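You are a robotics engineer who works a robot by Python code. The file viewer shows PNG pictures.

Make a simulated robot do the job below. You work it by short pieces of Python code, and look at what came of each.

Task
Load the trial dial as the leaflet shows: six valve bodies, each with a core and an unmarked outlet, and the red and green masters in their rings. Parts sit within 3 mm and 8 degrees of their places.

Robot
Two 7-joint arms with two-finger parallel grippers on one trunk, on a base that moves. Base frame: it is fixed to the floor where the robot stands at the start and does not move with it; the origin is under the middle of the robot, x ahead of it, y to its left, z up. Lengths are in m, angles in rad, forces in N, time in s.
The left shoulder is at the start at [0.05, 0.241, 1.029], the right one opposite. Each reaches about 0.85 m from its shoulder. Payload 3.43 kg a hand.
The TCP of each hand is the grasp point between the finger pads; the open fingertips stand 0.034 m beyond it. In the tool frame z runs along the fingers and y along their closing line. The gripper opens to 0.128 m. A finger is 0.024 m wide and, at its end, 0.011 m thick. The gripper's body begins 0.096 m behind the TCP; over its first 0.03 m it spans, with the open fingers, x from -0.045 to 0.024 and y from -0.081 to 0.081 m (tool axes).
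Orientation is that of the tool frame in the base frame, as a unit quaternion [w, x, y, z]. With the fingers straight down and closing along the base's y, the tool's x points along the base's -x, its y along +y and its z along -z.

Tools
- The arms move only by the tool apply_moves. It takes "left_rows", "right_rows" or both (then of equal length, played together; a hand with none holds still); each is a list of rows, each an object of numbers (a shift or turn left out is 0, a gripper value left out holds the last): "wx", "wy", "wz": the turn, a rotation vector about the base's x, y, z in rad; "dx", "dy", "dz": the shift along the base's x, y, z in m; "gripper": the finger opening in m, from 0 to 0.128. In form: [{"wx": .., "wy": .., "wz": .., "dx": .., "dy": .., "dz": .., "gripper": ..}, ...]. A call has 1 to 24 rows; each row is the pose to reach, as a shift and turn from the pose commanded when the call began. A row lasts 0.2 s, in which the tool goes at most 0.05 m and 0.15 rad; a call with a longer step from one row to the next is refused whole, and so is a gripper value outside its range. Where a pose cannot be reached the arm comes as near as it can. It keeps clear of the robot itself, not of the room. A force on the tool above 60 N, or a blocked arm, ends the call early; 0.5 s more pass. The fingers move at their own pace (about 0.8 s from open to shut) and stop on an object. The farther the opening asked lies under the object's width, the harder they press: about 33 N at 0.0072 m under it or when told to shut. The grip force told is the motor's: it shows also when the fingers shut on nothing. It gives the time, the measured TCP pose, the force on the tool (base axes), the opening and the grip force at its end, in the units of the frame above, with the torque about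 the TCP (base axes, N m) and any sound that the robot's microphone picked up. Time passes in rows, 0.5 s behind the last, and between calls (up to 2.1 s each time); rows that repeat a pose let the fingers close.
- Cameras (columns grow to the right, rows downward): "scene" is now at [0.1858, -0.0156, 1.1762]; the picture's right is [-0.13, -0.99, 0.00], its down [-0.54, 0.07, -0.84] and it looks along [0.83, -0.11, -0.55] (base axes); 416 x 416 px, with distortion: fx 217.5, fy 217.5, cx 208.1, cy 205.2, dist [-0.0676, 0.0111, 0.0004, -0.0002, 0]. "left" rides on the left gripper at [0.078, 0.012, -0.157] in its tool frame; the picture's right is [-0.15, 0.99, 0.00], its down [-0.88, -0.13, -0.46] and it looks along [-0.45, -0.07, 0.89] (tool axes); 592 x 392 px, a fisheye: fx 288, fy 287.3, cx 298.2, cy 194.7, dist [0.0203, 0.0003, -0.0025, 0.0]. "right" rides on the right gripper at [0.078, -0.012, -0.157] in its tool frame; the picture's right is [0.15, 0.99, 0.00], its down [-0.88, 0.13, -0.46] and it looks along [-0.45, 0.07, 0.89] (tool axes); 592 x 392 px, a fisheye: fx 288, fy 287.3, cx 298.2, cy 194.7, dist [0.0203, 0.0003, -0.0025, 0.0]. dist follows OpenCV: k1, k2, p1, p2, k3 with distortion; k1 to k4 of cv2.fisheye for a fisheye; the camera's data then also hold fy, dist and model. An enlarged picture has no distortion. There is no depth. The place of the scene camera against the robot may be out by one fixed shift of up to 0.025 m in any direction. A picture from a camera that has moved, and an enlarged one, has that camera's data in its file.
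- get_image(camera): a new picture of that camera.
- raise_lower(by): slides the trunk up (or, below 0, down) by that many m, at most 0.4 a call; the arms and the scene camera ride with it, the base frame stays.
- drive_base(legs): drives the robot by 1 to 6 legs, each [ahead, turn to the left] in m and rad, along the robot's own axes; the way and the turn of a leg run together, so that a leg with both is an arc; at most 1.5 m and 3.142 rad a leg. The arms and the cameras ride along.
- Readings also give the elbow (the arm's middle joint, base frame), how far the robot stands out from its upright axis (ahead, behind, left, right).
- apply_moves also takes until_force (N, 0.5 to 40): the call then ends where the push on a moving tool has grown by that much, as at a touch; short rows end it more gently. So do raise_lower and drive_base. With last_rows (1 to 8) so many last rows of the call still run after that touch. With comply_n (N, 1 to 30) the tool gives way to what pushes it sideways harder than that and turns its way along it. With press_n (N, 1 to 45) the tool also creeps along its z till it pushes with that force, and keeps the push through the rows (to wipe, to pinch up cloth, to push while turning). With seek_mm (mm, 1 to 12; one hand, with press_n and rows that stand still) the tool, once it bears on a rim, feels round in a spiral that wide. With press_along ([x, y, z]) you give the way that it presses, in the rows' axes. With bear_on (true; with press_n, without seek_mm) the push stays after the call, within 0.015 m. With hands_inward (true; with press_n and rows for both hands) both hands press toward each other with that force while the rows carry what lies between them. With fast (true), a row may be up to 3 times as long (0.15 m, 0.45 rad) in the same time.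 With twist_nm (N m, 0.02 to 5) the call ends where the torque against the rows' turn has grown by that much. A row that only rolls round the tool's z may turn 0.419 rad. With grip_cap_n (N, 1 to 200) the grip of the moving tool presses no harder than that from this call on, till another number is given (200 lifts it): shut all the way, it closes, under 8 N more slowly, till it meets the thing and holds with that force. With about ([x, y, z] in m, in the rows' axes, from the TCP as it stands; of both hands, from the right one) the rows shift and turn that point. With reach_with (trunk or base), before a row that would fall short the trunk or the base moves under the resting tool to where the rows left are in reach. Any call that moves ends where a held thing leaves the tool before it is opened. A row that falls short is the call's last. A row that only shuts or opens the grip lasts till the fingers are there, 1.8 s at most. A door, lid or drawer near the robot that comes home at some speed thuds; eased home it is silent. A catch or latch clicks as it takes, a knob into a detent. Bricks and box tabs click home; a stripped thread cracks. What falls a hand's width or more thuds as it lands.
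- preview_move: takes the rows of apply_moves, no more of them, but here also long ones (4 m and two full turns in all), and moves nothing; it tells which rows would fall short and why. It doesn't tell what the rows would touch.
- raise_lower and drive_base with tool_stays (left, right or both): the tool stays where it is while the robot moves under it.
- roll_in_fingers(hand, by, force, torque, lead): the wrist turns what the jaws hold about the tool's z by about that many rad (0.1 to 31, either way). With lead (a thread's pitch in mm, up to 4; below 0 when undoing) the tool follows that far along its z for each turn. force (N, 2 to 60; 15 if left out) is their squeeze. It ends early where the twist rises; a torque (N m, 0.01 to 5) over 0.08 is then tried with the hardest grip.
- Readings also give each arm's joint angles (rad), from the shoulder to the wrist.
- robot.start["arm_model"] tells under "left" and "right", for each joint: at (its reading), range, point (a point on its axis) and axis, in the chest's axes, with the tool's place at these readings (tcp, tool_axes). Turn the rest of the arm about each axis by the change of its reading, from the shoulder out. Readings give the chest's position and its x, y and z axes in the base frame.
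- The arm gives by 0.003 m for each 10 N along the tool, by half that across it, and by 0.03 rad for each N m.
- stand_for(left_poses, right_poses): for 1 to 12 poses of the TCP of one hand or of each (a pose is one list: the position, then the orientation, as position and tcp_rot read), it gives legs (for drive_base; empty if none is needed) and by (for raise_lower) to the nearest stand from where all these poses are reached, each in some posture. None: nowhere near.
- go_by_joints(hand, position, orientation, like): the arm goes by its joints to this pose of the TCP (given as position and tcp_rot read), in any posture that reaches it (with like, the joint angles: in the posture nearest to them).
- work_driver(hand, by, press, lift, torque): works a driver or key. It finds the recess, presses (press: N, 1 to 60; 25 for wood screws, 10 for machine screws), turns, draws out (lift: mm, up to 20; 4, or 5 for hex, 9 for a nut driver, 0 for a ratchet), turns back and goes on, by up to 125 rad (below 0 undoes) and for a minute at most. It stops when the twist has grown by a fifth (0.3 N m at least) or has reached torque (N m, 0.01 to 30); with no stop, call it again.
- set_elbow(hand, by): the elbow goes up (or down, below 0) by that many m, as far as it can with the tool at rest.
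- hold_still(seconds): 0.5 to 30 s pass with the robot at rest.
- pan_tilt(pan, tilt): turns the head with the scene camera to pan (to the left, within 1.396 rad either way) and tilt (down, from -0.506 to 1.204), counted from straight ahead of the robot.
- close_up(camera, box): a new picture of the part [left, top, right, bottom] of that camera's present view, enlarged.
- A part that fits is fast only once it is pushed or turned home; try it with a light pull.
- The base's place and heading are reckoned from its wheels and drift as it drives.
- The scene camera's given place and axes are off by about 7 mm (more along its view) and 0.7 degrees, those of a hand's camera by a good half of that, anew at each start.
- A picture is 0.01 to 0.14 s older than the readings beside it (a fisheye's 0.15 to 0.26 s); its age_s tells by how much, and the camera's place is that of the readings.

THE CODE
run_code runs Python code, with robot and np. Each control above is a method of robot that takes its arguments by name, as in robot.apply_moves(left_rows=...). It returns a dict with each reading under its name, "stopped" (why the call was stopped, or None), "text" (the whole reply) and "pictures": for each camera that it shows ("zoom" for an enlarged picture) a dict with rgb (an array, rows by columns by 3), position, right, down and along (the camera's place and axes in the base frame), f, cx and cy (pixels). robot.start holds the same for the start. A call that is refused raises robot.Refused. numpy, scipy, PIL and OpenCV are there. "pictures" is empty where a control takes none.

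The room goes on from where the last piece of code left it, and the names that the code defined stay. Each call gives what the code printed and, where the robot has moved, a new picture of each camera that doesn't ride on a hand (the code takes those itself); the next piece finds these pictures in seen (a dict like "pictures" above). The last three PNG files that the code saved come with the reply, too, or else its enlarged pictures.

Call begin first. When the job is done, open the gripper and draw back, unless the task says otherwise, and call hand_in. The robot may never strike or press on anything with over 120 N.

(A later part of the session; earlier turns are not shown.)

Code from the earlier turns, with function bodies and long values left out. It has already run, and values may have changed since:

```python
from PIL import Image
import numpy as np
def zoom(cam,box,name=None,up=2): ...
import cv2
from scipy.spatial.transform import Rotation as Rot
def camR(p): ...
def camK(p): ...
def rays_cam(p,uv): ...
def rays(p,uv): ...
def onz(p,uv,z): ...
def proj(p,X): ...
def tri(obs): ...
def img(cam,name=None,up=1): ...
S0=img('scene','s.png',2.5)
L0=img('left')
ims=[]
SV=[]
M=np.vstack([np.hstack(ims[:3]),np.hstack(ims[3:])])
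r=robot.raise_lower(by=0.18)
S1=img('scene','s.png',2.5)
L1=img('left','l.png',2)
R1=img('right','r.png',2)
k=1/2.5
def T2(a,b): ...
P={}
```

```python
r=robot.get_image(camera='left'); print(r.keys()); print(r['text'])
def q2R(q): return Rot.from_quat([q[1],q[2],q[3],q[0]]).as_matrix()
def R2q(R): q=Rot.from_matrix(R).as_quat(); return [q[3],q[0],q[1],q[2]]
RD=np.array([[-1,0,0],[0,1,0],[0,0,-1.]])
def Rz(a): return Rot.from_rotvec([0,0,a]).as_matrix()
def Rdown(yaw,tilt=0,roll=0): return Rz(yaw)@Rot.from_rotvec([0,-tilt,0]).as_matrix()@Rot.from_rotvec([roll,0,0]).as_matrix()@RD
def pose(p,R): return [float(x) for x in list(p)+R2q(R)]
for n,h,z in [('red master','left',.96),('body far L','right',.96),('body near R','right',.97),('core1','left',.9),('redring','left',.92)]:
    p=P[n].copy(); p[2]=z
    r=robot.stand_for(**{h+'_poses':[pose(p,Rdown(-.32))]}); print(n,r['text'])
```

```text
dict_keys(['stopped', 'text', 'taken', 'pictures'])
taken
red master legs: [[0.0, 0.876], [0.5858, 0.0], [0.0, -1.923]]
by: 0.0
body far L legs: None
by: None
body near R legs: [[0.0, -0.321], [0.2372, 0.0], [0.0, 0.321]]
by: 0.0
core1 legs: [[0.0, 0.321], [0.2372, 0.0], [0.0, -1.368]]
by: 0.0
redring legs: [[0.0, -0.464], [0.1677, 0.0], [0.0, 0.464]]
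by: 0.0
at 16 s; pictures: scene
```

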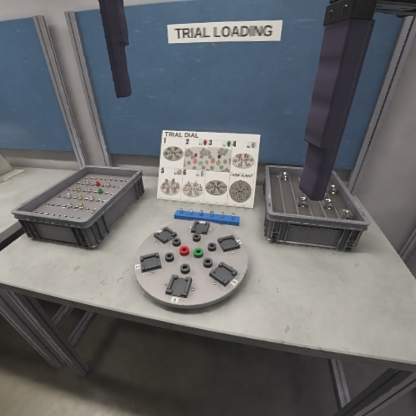

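```python
ST={}
def upd(r):
    for k_,v in r.items():
        if k_ not in('pictures',): ST[k_]=v
    return r
upd(robot.hold_still(seconds=0.5))
def cur(h): return np.array(ST[h+'_position'],float), q2R(ST[h+'_tcp_rot'])
def mkrows(dp,rv,step=0.04,rstep=0.12,g=None,nmin=1):
    n=max(nmin,int(np.ceil(np.linalg.norm(dp)/step)),int(np.ceil(np.linalg.norm(rv)/rstep)))
    rows=[]
    for i in range(1,n+1):
        f=i/n; d=dict(dx=float(dp[0]*f),dy=float(dp[1]*f),dz=float(dp[2]*f),wx=float(rv[0]*f),wy=float(rv[1]*f),wz=float(rv[2]*f))
        if g is not None: d['gripper']=float(g)
        rows.append(d)
    return rows
def brief(h,r=None):
    p,R=cur(h)
    print(h,'t',ST['time'],'p',p,'z',R[:,2],'yaw %.3f'%np.arctan2(-R[0,1],R[1,1]),'F',ST[h+'_contact_force'],'gap',ST[h+'_finger_gap'],'gf',ST[h+'_gripper_force'],'q',ST[h+'_joint angles'],'stopped',ST['stopped'])
def prev(h,p,R=None):
    p0,R0=cur(h); R=R0 if R is None else R
    dp=np.array(p)-p0; rv=Rot.from_matrix(R@R0.T).as_rotvec()
    n=max(1,int(np.ceil(np.linalg.norm(dp)/0.04)),int(np.ceil(np.linalg.norm(rv)/0.12)))
    rows=mkrows(dp,rv,10,10,None,min(n,24))
    return robot.preview_move(**{h+'_rows':rows})
def move(h,p=None,R=None,g=None,step=0.04,rstep=0.12,v=True,**kw):
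    p0,R0=cur(h); p=p0 if p is None else np.array(p,float); R=R0 if R is None else R
    dp=p-p0; rv=Rot.from_matrix(R@R0.T).as_rotvec()
    n=max(1,int(np.ceil(np.linalg.norm(dp)/step)),int(np.ceil(np.linalg.norm(rv)/rstep)))
    m=int(np.ceil(n/24))
    for j in range(m):
        r=upd(robot.apply_moves(**{h+'_rows':mkrows(dp/m,rv/m,step,rstep,g)},**kw))
        if r['stopped']: break
    if v: brief(h)
    return r
print(prev('left',[0.42,0.30,1.15],Rdown(0))['text'])
print(prev('right',[0.36,-0.32,1.15],Rdown(0))['text'])
```

```text
every row is in reach
every row is in reach
at 17 s; pictures: scene
```

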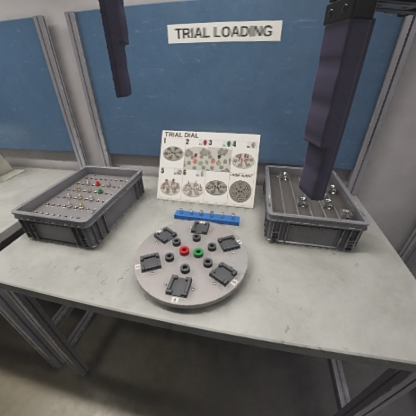

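```python
move('left',[0.42,0.30,1.15],Rdown(0)); move('right',[0.36,-0.40,1.15],Rdown(0))
print(ST['text'])
print(prev('left',[0.40,0.30,1.15],Rdown(-1.57))['text'])
z=zoom('scene',[260,150,370,240],'b.png')
```

```text
left t 18.6 p [0.4205 0.299  1.1496] z [ 0.    -0.004 -1.   ] yaw -0.000 F [-0.5, 0.0, 0.7] gap 0.1279 gf 0.0 q [2.471, 0.934, -2.173, 1.782, 2.087, -1.635, 0.707] stopped None
right t 20.4 p [ 0.3588 -0.4025  1.1496] z [-0.002  0.004 -1.   ] yaw -0.000 F [0.5, 0.9, -0.5] gap 0.1279 gf 0.0 q [2.361, 1.335, -1.883, 1.88, -1.246, 1.95, -2.562] stopped None
time: 20.4
left_position: [0.4201, 0.2994, 1.1502]
left_tcp_rot: [0.0, -0.001, 1.0, -0.001]
left_contact_force: [0.6, 1.6, 0.0]
left_torque: [0.02, 0.0, 0.01]
left_finger_gap: 0.1279
left_gripper_force: 0.1
left_joint angles: [2.473, 0.932, -2.173, 1.78, 2.087, -1.637, 0.709]
left_elbow: [0.1855, 0.4793, 1.3589]
right_position: [0.3588, -0.4025, 1.1496]
right_tcp_rot: [-0.001, 0.0, 1.0, 0.002]
right_contact_force: [0.5, 0.9, -0.5]
right_torque: [0.0, 0.03, -0.02]
right_finger_gap: 0.1279
right_gripper_force: 0.0
right_joint angles: [2.361, 1.335, -1.883, 1.88, -1.246, 1.95, -2.562]
right_elbow: [0.1166, -0.5375, 1.2686]
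right joints allow a turn about the tool's z of: [5.585, -0.349]
trunk travel left (down, up): [-0.38, 0.021]
robot x, y, heading: [0.0002, 0.001, -0.002]
stands out: [0.468, 0.28, 0.553, 0.601]
chest position: [-0.0002, 0.0002, 1.2102]
chest axes: [[1.0, 0.0, 0.0], [0.0, 1.0, -0.0001], [0.0, 0.0001, 1.0]]
head pan, tilt: [-0.133, 0.578]
every row is in reach
at 20 s; pictures: scene, b.png
```

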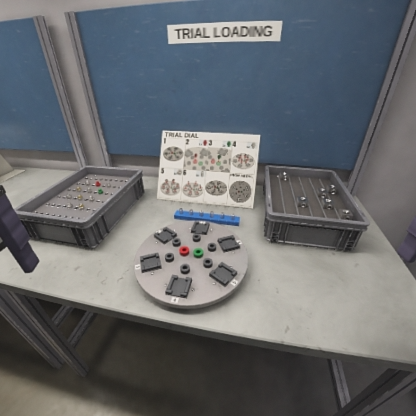

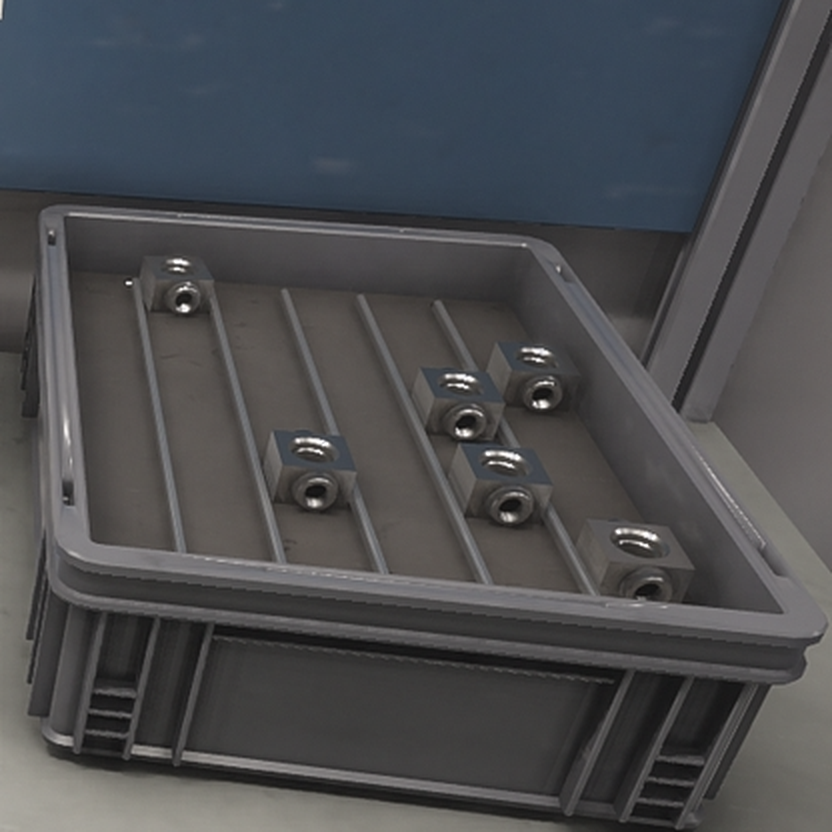

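```python
move('left',[0.40,0.32,1.15],Rdown(-1.57))
LA=img('left','l.png',2)
print(prev('left',[0.36,0.32,1.15],Rdown(-2.2,0.3))['text'])
```

```text
left t 23.6 p [0.4001 0.3216 1.1508] z [ 0.0014 -0.0042 -1.    ] yaw -1.571 F [0.1, -0.5, 0.4] gap 0.1279 gf 0.0 q [2.374, 1.077, -1.995, 1.852, 2.0, -1.754, -0.834] stopped None
every row is in reach
at 24 s; pictures: scene, l.png
```

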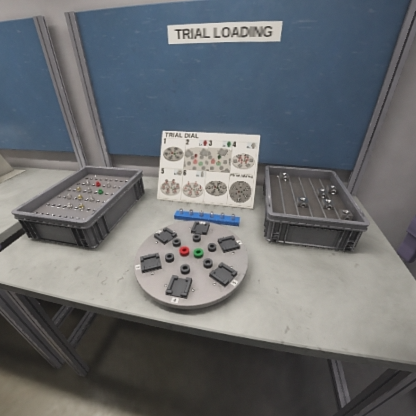

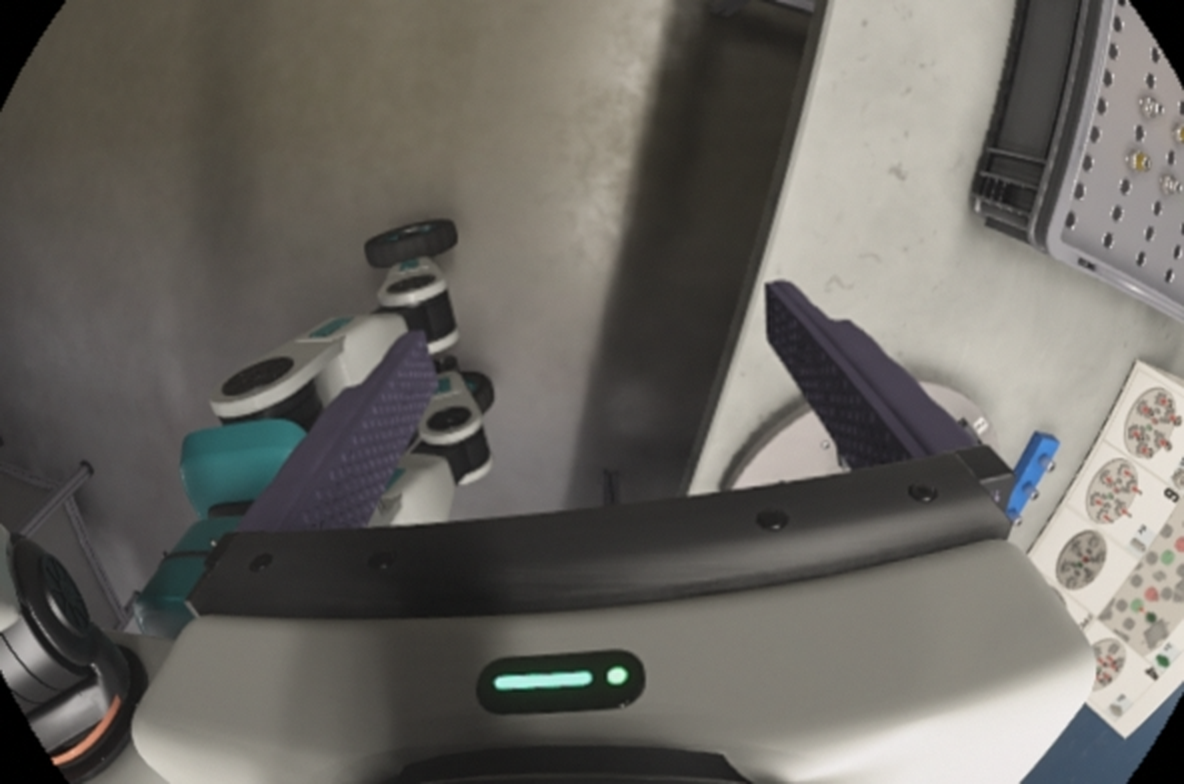

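```python
move('left',[0.36,0.36,1.15],Rdown(-2.2,0.45))
LB=img('left','l.png',2)
print(ST['text'])
```

```text
left t 25.4 p [0.3597 0.3591 1.1483] z [-0.2542 -0.3482 -0.9023] yaw -2.201 F [0.2, 0.2, -0.4] gap 0.1279 gf 0.0 q [2.222, 1.253, -1.899, 1.634, 2.251, -1.929, -1.674] stopped None
time: 25.4
left_position: [0.3597, 0.3591, 1.1483]
left_tcp_rot: [0.1, 0.869, 0.442, -0.197]
left_contact_force: [0.2, 0.2, -0.4]
left_torque: [0.0, 0.0, -0.02]
left_finger_gap: 0.1279
left_gripper_force: 0.0
left_joint angles: [2.222, 1.253, -1.899, 1.634, 2.251, -1.929, -1.674]
left_elbow: [0.146, 0.5295, 1.2711]
right_position: [0.3608, -0.4024, 1.1501]
right_tcp_rot: [0.0, 0.0, 1.0, 0.0]
right_contact_force: [-0.7, -0.7, 0.0]
right_torque: [0.01, -0.01, 0.0]
right_finger_gap: 0.1279
right_gripper_force: 0.0
right_joint angles: [2.361, 1.335, -1.883, 1.885, -1.25, 1.948, -2.559]
right_elbow: [0.1186, -0.5398, 1.2715]
left joints allow a turn about the tool's z of: [1.396, -4.712]
trunk travel left (down, up): [-0.38, 0.021]
robot x, y, heading: [0.0002, 0.001, -0.002]
stands out: [0.477, 0.28, 0.591, 0.602]
chest position: [-0.0003, -0.0001, 1.2093]
chest axes: [[1.0, 0.0, -0.0001], [0.0, 1.0, 0.0], [0.0001, 0.0, 1.0]]
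head pan, tilt: [-0.133, 0.578]
at 25 s; pictures: scene, l.png
```

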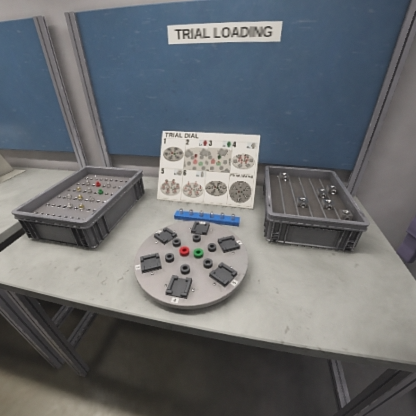

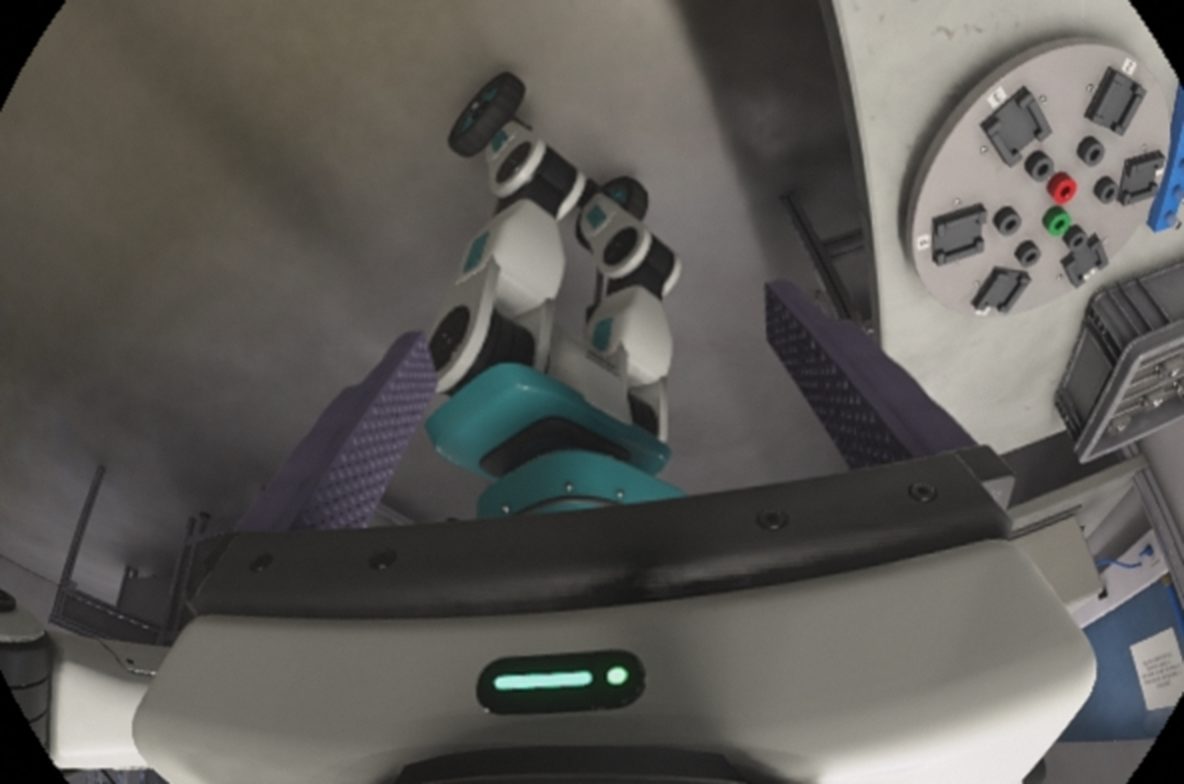

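```python
def sym(p,a,b):
    o=np.array(p['position']);da=rays(p,np.array(a)/2)[0];db=rays(p,np.array(b)/2)[0];M=np.diag([1,-1,1])
    A=np.c_[da,-M@db]; t,res,_,_=np.linalg.lstsq(A,M@o-o,rcond=None); return o+t[0]*da,res
print('pelvis',sym(LB,(520,367),(668,447)))
print('knee',sym(LB,(560,165),(665,255)))
print('wheel',sym(LB,(520,85),(645,195)))
print('thigh',sym(LB,(540,215),(660,310)))
print('waist screws',sym(LB,(570,487),(620,494)))
for uv in [(824,0),(858,150),(872,300)]: print(onz(LB,np.array(uv)/2,0.84))
for uv in [(830,0),(800,130),(740,350),(692,490)]: print(onz(LA,np.array(uv)/2,0.84))
AM=robot.start['arm_model']
def fk(h,q,full=False):
    m=AM[h]; R=np.eye(3); t=np.zeros(3); pts=[];axs=[]
    for i in range(7):
        a=np.array(m['axis'][i]);a=a/np.linalg.norm(a);p=np.array(m['point'][i])
        pts.append(R@p+t);axs.append(R@a)
        Ri=Rot.from_rotvec(a*(q[i]-m['at'][i])).as_matrix()
        t=R@(p-Ri@p)+t; R=R@Ri
    T=np.array(m['tool_axes']).T; u,s,vt=np.linalg.svd(T);T=u@vt
    if full: return R@np.array(m['tcp'])+t,R@T,np.array(pts),np.array(axs)
    return R@np.array(m['tcp'])+t,R@T
for h in('left','right'):
    p,R=fk(h,ST[h+'_joint angles']); print(p+ST['chest position'],cur(h)[0],Rot.from_matrix(R@cur(h)[1].T).as_rotvec())
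```

```text
pelvis (array([0.0517, 0.1384, 0.828 ]), array([0.]))
knee (array([0.1226, 0.1323, 0.4531]), array([0.]))
wheel (array([0.0772, 0.1935, 0.1354]), array([0.]))
thigh (array([0.0862, 0.1398, 0.5619]), array([0.]))
waist screws (array([0.0271, 0.0395, 0.9405]), array([0.0003]))
[[0.5235 0.2642 0.84  ]]
[[0.4792 0.1285 0.84  ]]
[[ 0.4087 -0.06    0.84  ]]
[[0.6117 0.48   0.84  ]]
[[0.574  0.3712 0.84  ]]
[[0.5098 0.1813 0.84  ]]
[[0.4557 0.0312 0.84  ]]
[0.3594 0.3591 1.1478] [0.3597 0.3591 1.1483] [-0.0015 -0.0015  0.0007]
[ 0.3595 -0.4021  1.1501] [ 0.3608 -0.4024  1.1501] [-0.001  -0.0008  0.0001]
at 25 s; pictures: none, as the robot has not moved
```

```python
move('left',[0.38,0.25,1.17],Rdown(0)); move('right',[0.36,-0.25,1.17],Rdown(0))
TH=-0.335
def toT(X): X=np.asarray(X,float); return X@Rz(TH)
def toB(X): X=np.asarray(X,float); return X@Rz(TH).T
for z in (.2,.3,.45): print('shelf',toT(onz(S0,[(205*k,705*k),(880*k,815*k)],z)))
r=upd(robot.drive_base(legs=[[0,0.887],[0.351,0],[0,-1.222]])); print(r['text'])
```

```text
left t 29.7 p [0.3803 0.25   1.1696] z [ 0.004  0.002 -1.   ] yaw 0.004 F [0.2, 0.1, 0.7] gap 0.1279 gf 0.2 q [2.538, 0.887, -2.112, 1.916, 2.182, -1.634, 0.888] stopped None
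right t 31.0 p [ 0.3599 -0.2479  1.1701] z [-0.    -0.004 -1.   ] yaw -0.002 F [-0.2, 0.5, 0.1] gap 0.1279 gf 0.1 q [2.351, 0.972, -1.834, 1.984, -1.023, 1.759, -2.135] stopped None
shelf [[ 0.7624  0.8652  0.2   ]
 [ 0.7927 -0.4982  0.2   ]]
shelf [[ 0.7028  0.7813  0.3   ]
 [ 0.73   -0.4424  0.3   ]]
shelf [[ 0.6134  0.6555  0.45  ]
 [ 0.6359 -0.3587  0.45  ]]
time: 38.6
left_position: [0.6652, 0.3824, 1.1712]
left_tcp_rot: [-0.001, 0.168, 0.986, 0.001]
left_contact_force: [0.2, 0.0, -0.4]
left_torque: [0.02, -0.02, 0.01]
left_finger_gap: 0.1279
left_gripper_force: 0.1
left_joint angles: [2.532, 0.885, -2.11, 1.913, 2.183, -1.635, 0.883]
left_elbow: [0.5492, 0.6556, 1.3767]
right_position: [0.4828, -0.0829, 1.1692]
right_tcp_rot: [0.0, 0.168, 0.986, 0.001]
right_contact_force: [-0.2, -0.2, -0.6]
right_torque: [-0.01, -0.01, -0.05]
right_finger_gap: 0.1279
right_gripper_force: 0.1
right_joint angles: [2.347, 0.976, -1.831, 1.984, -1.023, 1.758, -2.136]
right_elbow: [0.2451, -0.2524, 1.338]
trunk travel left (down, up): [-0.381, 0.02]
robot x, y, heading: [0.2244, 0.2695, -0.339]
stands out: [0.428, 0.28, 0.542, 0.553]
chest position: [0.2242, 0.2715, 1.2102]
chest axes: [[0.9439, -0.3303, 0.0], [0.3303, 0.9439, -0.0004], [0.0001, 0.0003, 1.0]]
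head pan, tilt: [-0.133, 0.578]
at 39 s; pictures: scene
```

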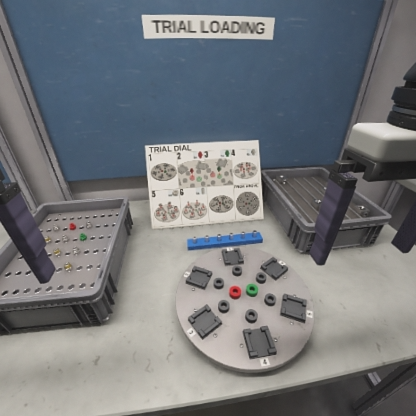

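```python
L2=img('left','l.png',2); R2=img('right','r.png',2)
print(toT([*ST['robot x, y, heading'][:2],0]))
```

```text
[0.1233 0.3283 0.    ]
at 39 s; pictures: l.png, r.png
```

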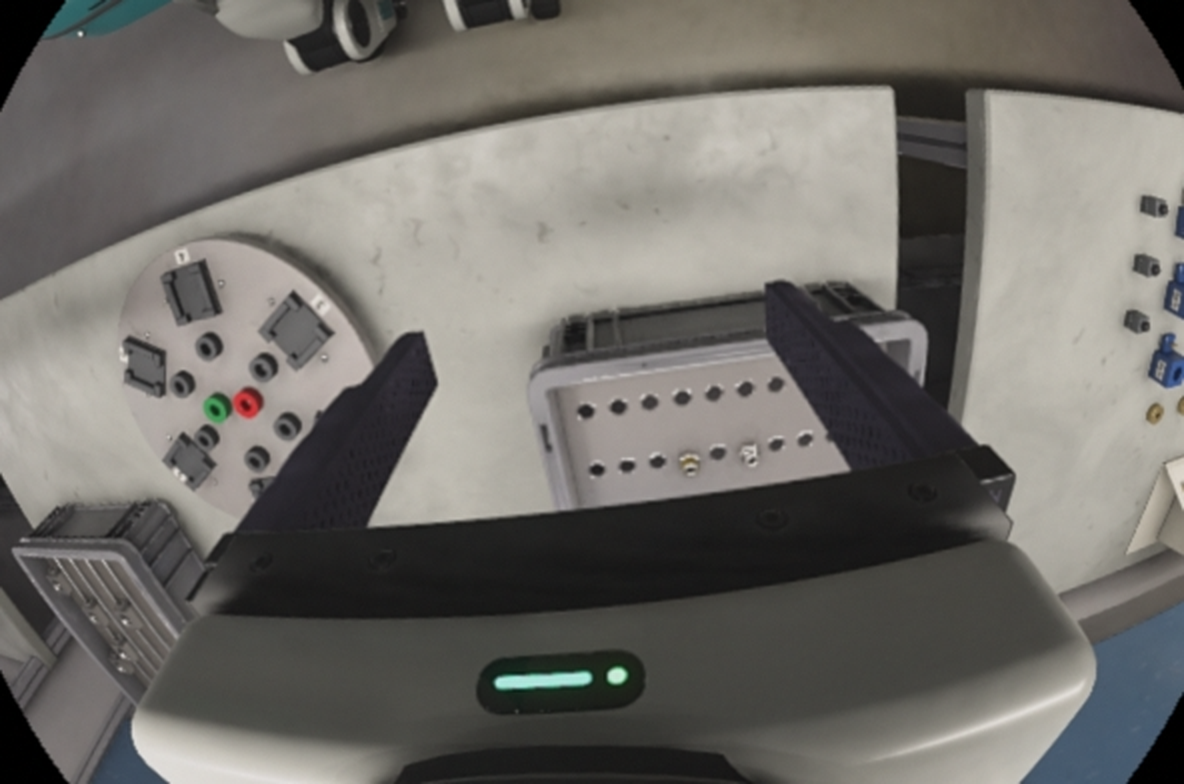

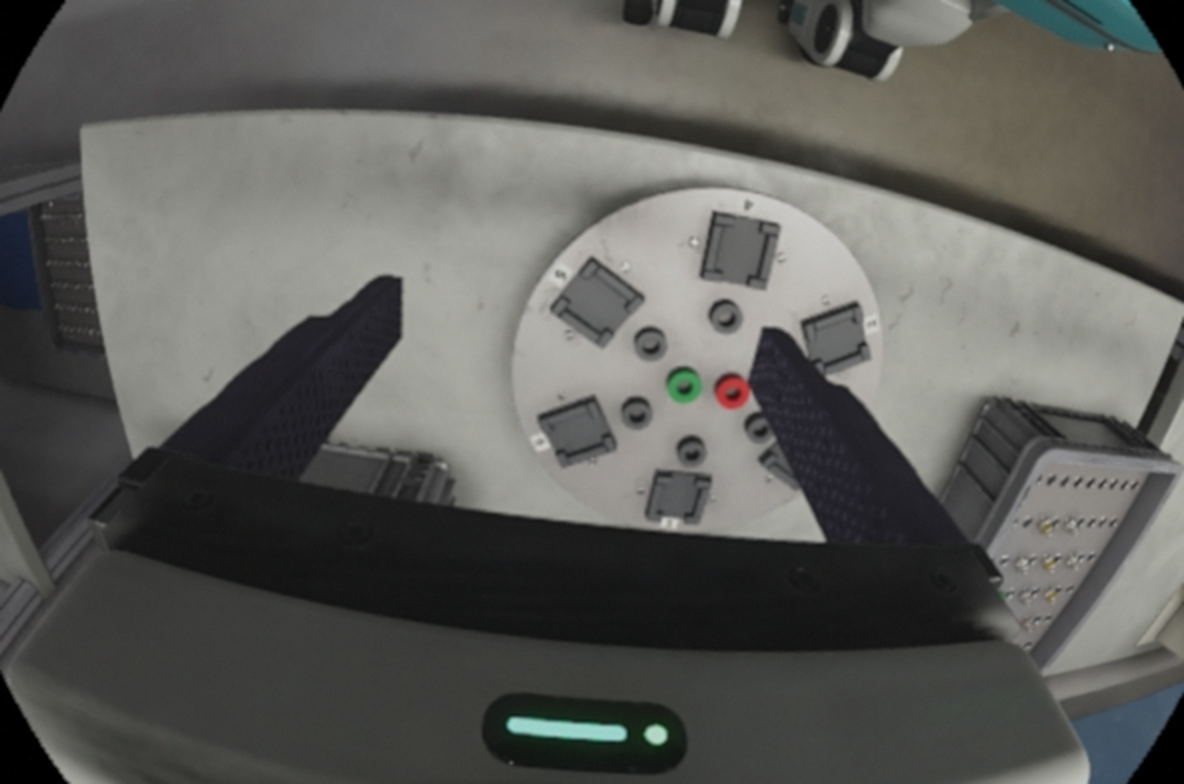

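```python
def h2(uv): return np.array(uv,float)/2-0.25
for n,a,b in [('red',(247,403),(732,391)),('green',(215,408),(684,385)),('lab4',(181,257),(748,204)),('table corner L',(892,87),(1183,302))]:
    X,e=tri([(L2,h2(a)),(R2,h2(b))]); print(n,toT(X),e)
print(toT(onz(L2,h2([(0,300),(300,170),(600,107),(892,87)]),0.84)))
print(toT(onz(R2,h2([(82,127),(400,112),(800,167),(1180,300)]),0.84)))
# pelvis front points, left cam sees; right cam sees
for z in (.8,.85,.9): print(z,toT(onz(L2,h2([(50,37),(170,12)]),z)),toT(onz(R2,h2([(1150,52),(1060,33)]),z)))
print(toT(onz(L2,h2([(300,72)]),.45)))
```

```text
red [0.6091 0.2185 0.8925] [np.float64(0.0004382467258641261), np.float64(0.0004382467258642526)]
green [0.6087 0.1754 0.8934] [np.float64(8.740794863097115e-05), np.float64(8.74079486308601e-05)]
lab4 [0.4532 0.1963 0.884 ] [np.float64(0.0021421847863764562), np.float64(0.0021421847863764723)]
table corner L [0.4142 0.855  0.8363] [np.float64(0.002579488563988817), np.float64(0.002579488563988962)]
[[ 0.4201 -0.2151  0.84  ]
 [ 0.4137  0.3244  0.84  ]
 [ 0.4172  0.5954  0.84  ]
 [ 0.4168  0.8529  0.84  ]]
[[ 0.4207 -0.4742  0.84  ]
 [ 0.4164 -0.093   0.84  ]
 [ 0.4141  0.2476  0.84  ]
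 [ 0.4109  0.8396  0.84  ]]
0.8 [[ 0.1368 -0.0137  0.8   ]
 [ 0.1986  0.1849  0.8   ]] [[0.132  0.6919 0.8   ]
 [0.1811 0.5324 0.8   ]]
0.85 [[0.1641 0.0434 0.85  ]
 [0.22   0.2233 0.85  ]] [[0.158  0.6328 0.85  ]
 [0.2024 0.4884 0.85  ]]
0.9 [[0.1913 0.1006 0.9   ]
 [0.2414 0.2616 0.9   ]] [[0.184  0.5736 0.9   ]
 [0.2237 0.4445 0.9   ]]
[[0.2487 0.1501 0.45  ]]
at 39 s; pictures: none, as the robot has not moved
```

```python
r=upd(robot.drive_base(legs=[[0.14,0]])); print(r['text'])
print(toT([*ST['robot x, y, heading'][:2],0]))
L3=img('left','l.png',2); R3=img('right','r.png',2)
```

```text
time: 40.2
left_position: [0.7978, 0.3361, 1.1702]
left_tcp_rot: [-0.001, 0.168, 0.986, 0.001]
left_contact_force: [0.6, 0.6, -0.1]
left_torque: [0.02, 0.03, 0.01]
left_finger_gap: 0.1279
left_gripper_force: 0.1
left_joint angles: [2.532, 0.885, -2.11, 1.913, 2.183, -1.635, 0.885]
left_elbow: [0.6786, 0.6114, 1.3759]
right_position: [0.6141, -0.1285, 1.1694]
right_tcp_rot: [0.0, 0.168, 0.986, 0.0]
right_contact_force: [-0.3, -0.3, 0.4]
right_torque: [0.0, -0.01, 0.0]
right_finger_gap: 0.1279
right_gripper_force: 0.0
right_joint angles: [2.347, 0.976, -1.831, 1.984, -1.023, 1.759, -2.136]
right_elbow: [0.3722, -0.2967, 1.3384]
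trunk travel left (down, up): [-0.381, 0.02]
robot x, y, heading: [0.357, 0.2237, -0.333]
stands out: [0.429, 0.28, 0.542, 0.553]
chest position: [0.3562, 0.2248, 1.2095]
chest axes: [[0.9442, -0.3295, -0.0006], [0.3295, 0.9442, 0.0], [0.0006, -0.0002, 1.0]]
head pan, tilt: [-0.133, 0.578]
[0.2636 0.3286 0.    ]
at 40 s; pictures: scene, l.png, r.png
```

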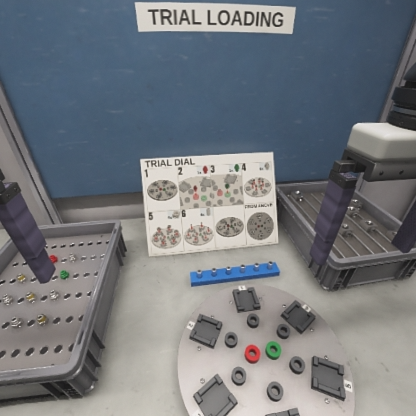

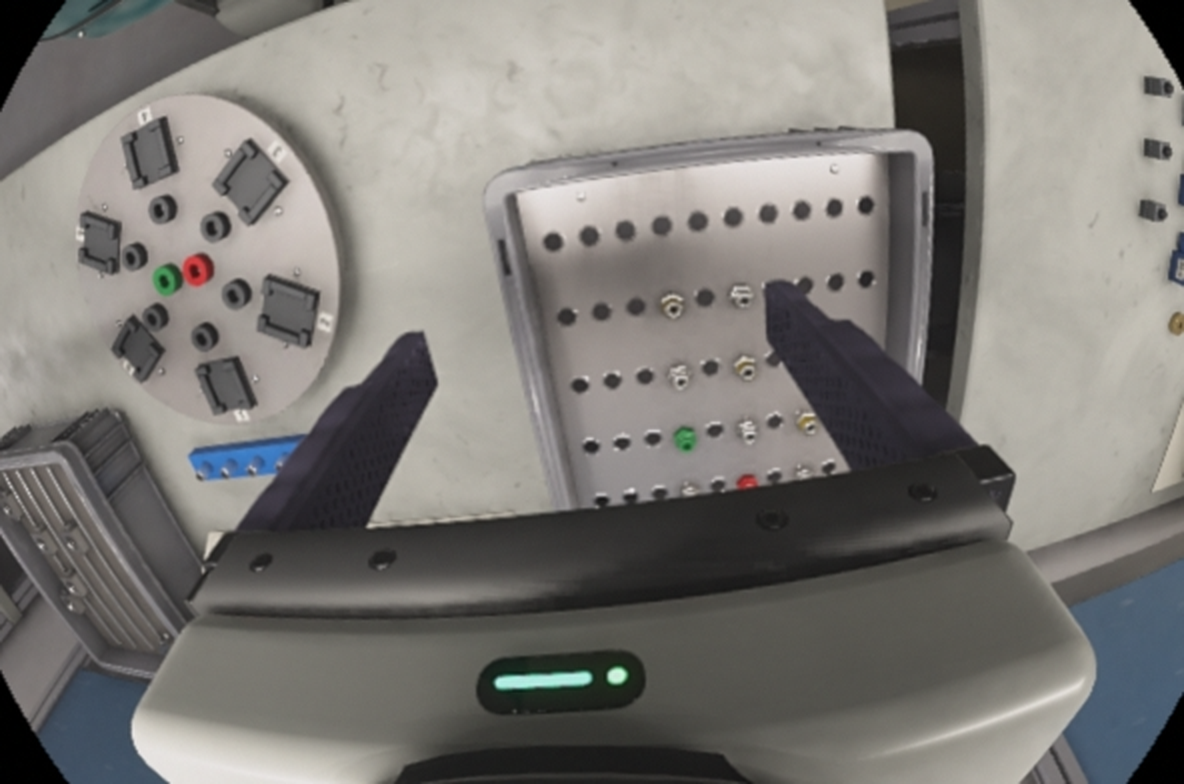

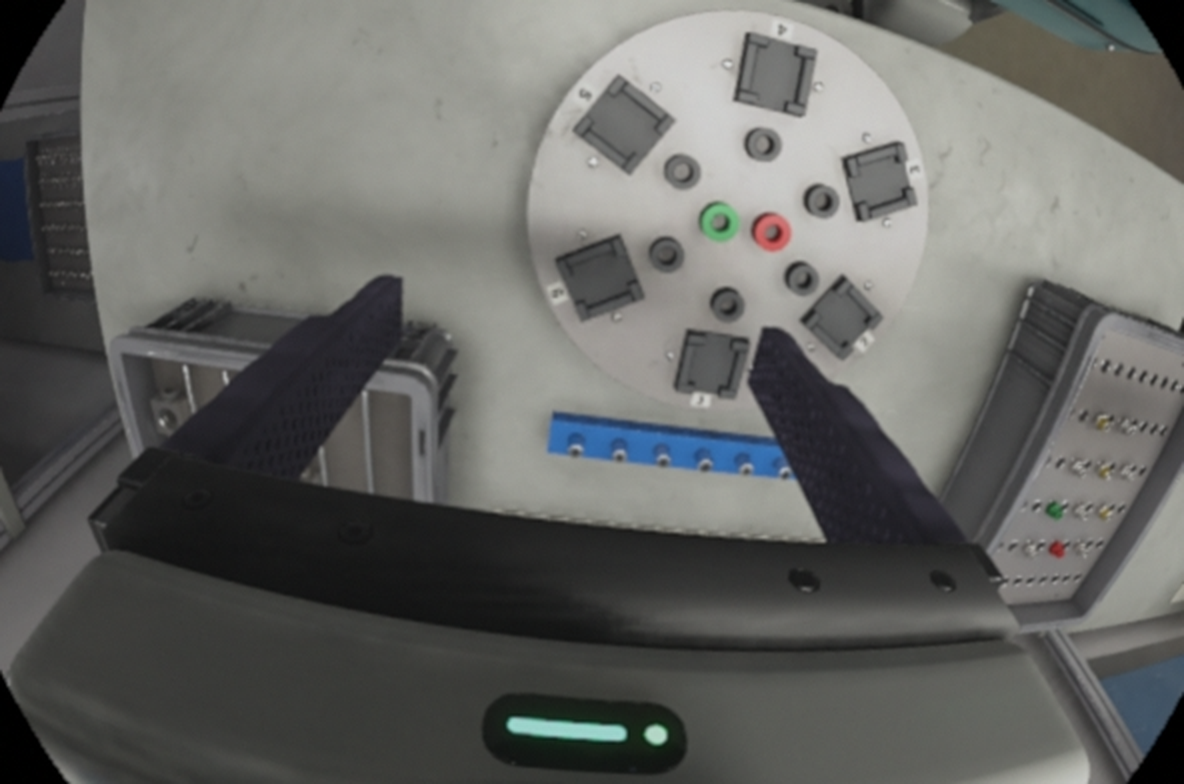

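```python
def RT(yaw=0,tilt=0,roll=0): return Rdown(TH+yaw,tilt,roll)
def curT(h): p,R=cur(h); return toT(p)
def brief(h,r=None):
    p,R=cur(h); Rt=Rz(TH).T@R
    print(h,'t',ST['time'],'pT',toT(p),'z',np.round(Rt[:,2],3),'yaw %.3f'%np.arctan2(-Rt[0,1],Rt[1,1]),'FT',np.round(toT(ST[h+'_contact_force']),1),'gap',ST[h+'_finger_gap'],'gf',ST[h+'_gripper_force'],'q',ST[h+'_joint angles'],'stopped',ST['stopped'])
def mv(h,p,R=None,**kw): return move(h,toB(p),R,**kw)
def pv(h,p,R=None): return prev(h,toB(p),R)['text']
def still(s=0.5): return upd(robot.hold_still(seconds=s))
def shot(h,name=None,up=2):
    p=img(h,name,up); p=dict(p); p['cam']=h; p['tcp']=np.array(ST[h+'_position']); p['tR']=q2R(ST[h+'_tcp_rot']); p['gap']=ST[h+'_finger_gap']; p['q']=list(ST[h+'_joint angles']); return p
mv('right',[0.58,-0.08,1.17],RT())
CL=[]
views=[([0.72,0.62,1.10],0,0),([0.78,0.66,1.06],0,0),([0.78,0.58,1.06],0.6,0),([0.74,0.62,1.08],1.2,0),([0.74,0.68,1.06],0,-0.25),([0.76,0.68,1.06],-0.6,0),([0.74,0.66,1.08],-1.3,0),([0.72,0.64,1.08],-2.0,0),([0.74,0.62,1.07],-0.5,0.3),([0.80,0.64,1.05],0,0.3)]
for p,y,t in views:
    s=pv('left',p,RT(y,t))
    if 'every row' not in s: print(p,y,t,s); continue
    mv('left',p,RT(y,t)); still(); CL.append(shot('left'))
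def mont(ims,n,name,up=1):
    ims=[np.asarray(i) for i in ims]
    while len(ims)%n: ims.append(np.zeros_like(ims[0]))
    M=np.vstack([np.hstack(ims[i:i+n]) for i in range(0,len(ims),n)]); im=Image.fromarray(M)
    if up!=1: im=im.resize((int(im.width*up),int(im.height*up)),Image.LANCZOS)
    im.save(name)
mont([c['rgb'] for c in CL],3,'m.png')
```

```text
right t 41.8 pT [ 0.5789 -0.0796  1.171 ] z [-0.001  0.004 -1.   ] yaw -0.001 FT [-0.4  0.2  0.4] gap 0.1279 gf 0.0 q [2.775, 1.398, -2.199, 1.962, -1.168, 2.016, -2.548] stopped None
left t 43.0 pT [0.7192 0.6186 1.098 ] z [-0.002  0.002 -1.   ] yaw -0.003 FT [ 0.6  0.8 -0.2] gap 0.1279 gf 0.0 q [2.279, 0.88, -2.135, 1.717, 1.997, -1.531, 0.7] stopped None
left t 44.6 pT [0.7796 0.6602 1.0618] z [ 0.    -0.002 -1.   ] yaw 0.005 FT [ 0.2 -0.3  0.3] gap 0.1279 gf 0.1 q [2.117, 0.827, -2.135, 1.443, 1.95, -1.484, 0.503] stopped None
left t 46.6 pT [0.7798 0.5813 1.0596] z [ 0.001  0.003 -1.   ] yaw 0.596 FT [-0.3 -0.3  1.3] gap 0.1279 gf 0.1 q [2.143, 0.658, -2.178, 1.489, 2.037, -1.4, 1.25] stopped None
left t 49.2 pT [0.7405 0.6207 1.0805] z [-0.001 -0.004 -1.   ] yaw 1.200 FT [ 0.5 -0.2  0.8] gap 0.1279 gf 0.1 q [2.211, 0.846, -2.135, 1.646, 1.979, -1.489, 1.866] stopped None
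left t 52.4 pT [0.7395 0.6778 1.06  ] z [-0.24   0.003 -0.971] yaw 0.003 FT [-0.3  0.3 -0.7] gap 0.1279 gf 0.0 q [2.016, 0.834, -2.026, 1.349, 1.986, -1.747, 0.452] stopped None
left t 54.6 pT [0.7602 0.6798 1.0611] z [-0.001  0.004 -1.   ] yaw -0.600 FT [-0.2 -0.2 -0.1] gap 0.1279 gf 0.0 q [2.014, 0.958, -1.943, 1.529, 1.819, -1.581, -0.075] stopped None
left t 56.8 pT [0.7397 0.6609 1.0796] z [ 0.003 -0.004 -1.   ] yaw -1.308 FT [-0.6 -0.1  0. ] gap 0.1279 gf 0.0 q [2.068, 0.974, -1.925, 1.623, 1.848, -1.62, -0.698] stopped None
left t 58.9 pT [0.721  0.6385 1.0797] z [ 0.004  0.004 -1.   ] yaw -2.003 FT [0.2 0.2 0. ] gap 0.1279 gf 0.1 q [2.046, 0.991, -1.864, 1.733, 1.833, -1.637, -1.288] stopped None
left t 62.4 pT [0.7391 0.6209 1.0703] z [ 0.26  -0.148 -0.954] yaw -0.499 FT [0.2 0.3 0. ] gap 0.1279 gf 0.0 q [2.066, 1.141, -1.897, 1.911, 1.733, -1.33, 0.253] stopped None
left t 64.3 pT [0.8008 0.6398 1.0513] z [ 0.295  0.002 -0.956] yaw 0.002 FT [-0.1  0.1 -0.2] gap 0.1279 gf 0.0 q [2.03, 0.972, -1.972, 1.723, 1.618, -1.292, 0.73] stopped None
at 65 s; pictures: scene, m.png
```

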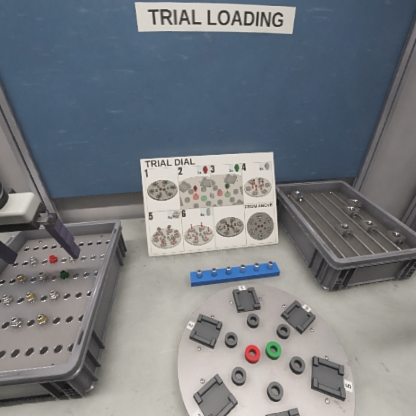

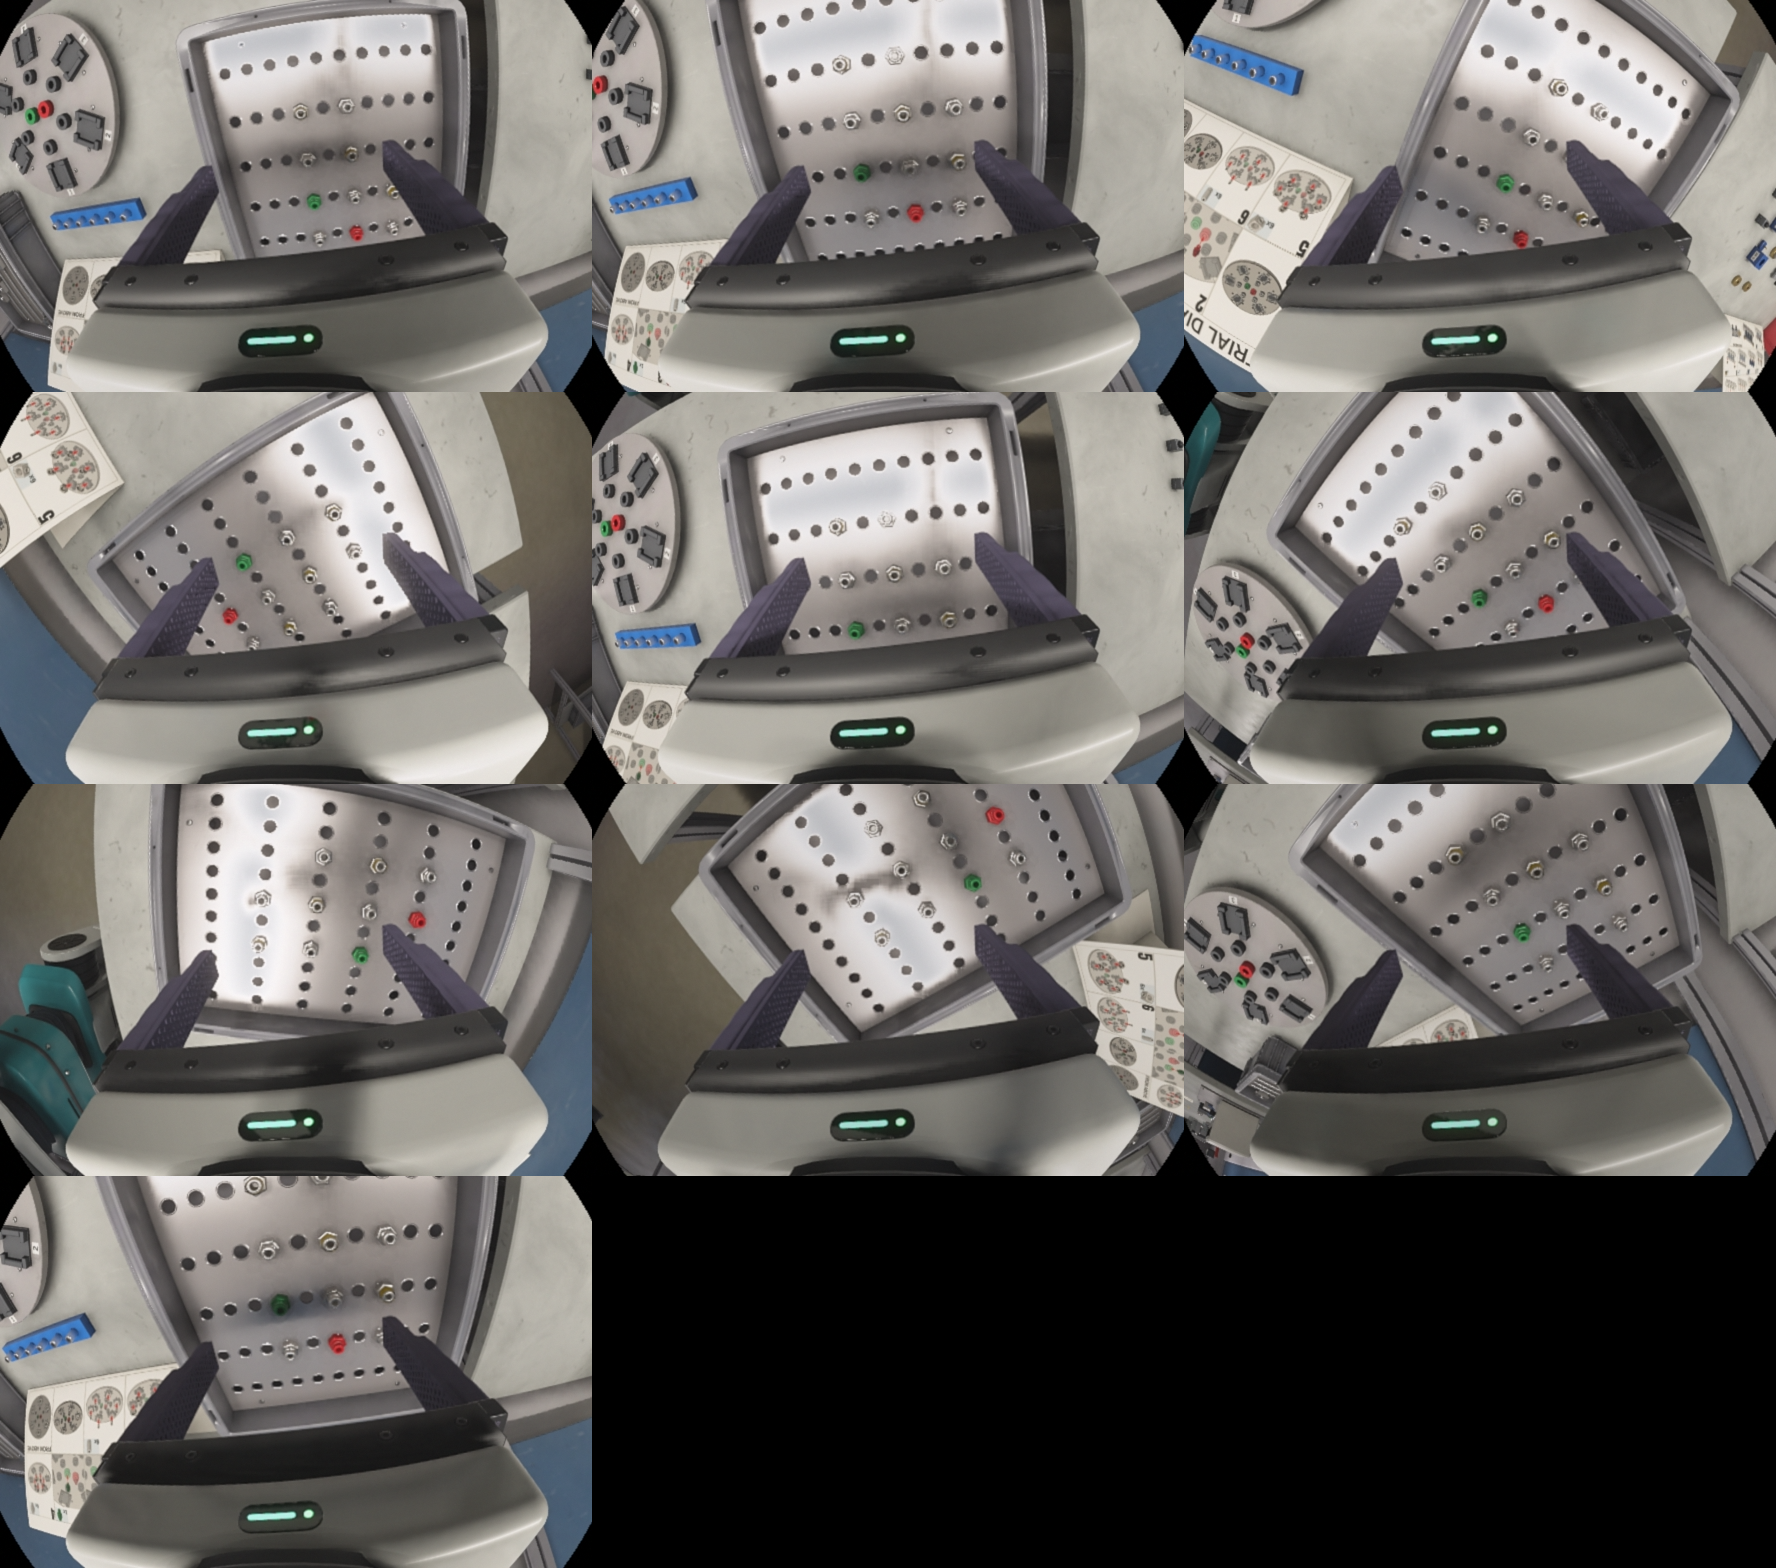

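```python
from scipy.optimize import least_squares
from scipy import ndimage as ndi
for a,b in [((225,74),(173,97)),((426,49),(384,62)),((235,122),(182,146))]:
    X,e=tri([(CL[0],a),(CL[4],b)]); print(toT(X),e)
def ortho(p,c,z,half,res=0.0005,yaw=0):
    # top-down view: up = +x_T (rotated by yaw), right = -y_T
    hx,hy=(half,half) if np.isscalar(half) else half
    nx=int(round(hx/res)); ny=int(round(hy/res))
    i,j=np.mgrid[-nx:nx+1,-ny:ny+1]
    D=np.stack([-i*res,-j*res,np.zeros(i.shape)],-1).reshape(-1,3)@Rz(yaw).T
    X=D+np.array([c[0],c[1],z])
    uv=proj(p,toB(X)).reshape(i.shape+(2,)).astype(np.float32)
    return cv2.remap(p['rgb'],uv[...,0],uv[...,1],cv2.INTER_CUBIC)
mont([ortho(c,(0.8,0.66),0.925,(0.2,0.15),0.001) for c in CL],5,'m.png')
```

```text
[0.6434 0.5516 0.9434] [np.float64(0.00039207967846191543), np.float64(0.00039207967846196406)]
[0.6415 0.7742 0.9417] [np.float64(1.7712198833092602e-05), np.float64(1.7712198832958008e-05)]
[0.6982 0.5513 0.9404] [np.float64(0.0004437127711073098), np.float64(0.00044371277110738093)]
at 65 s; pictures: m.png
```

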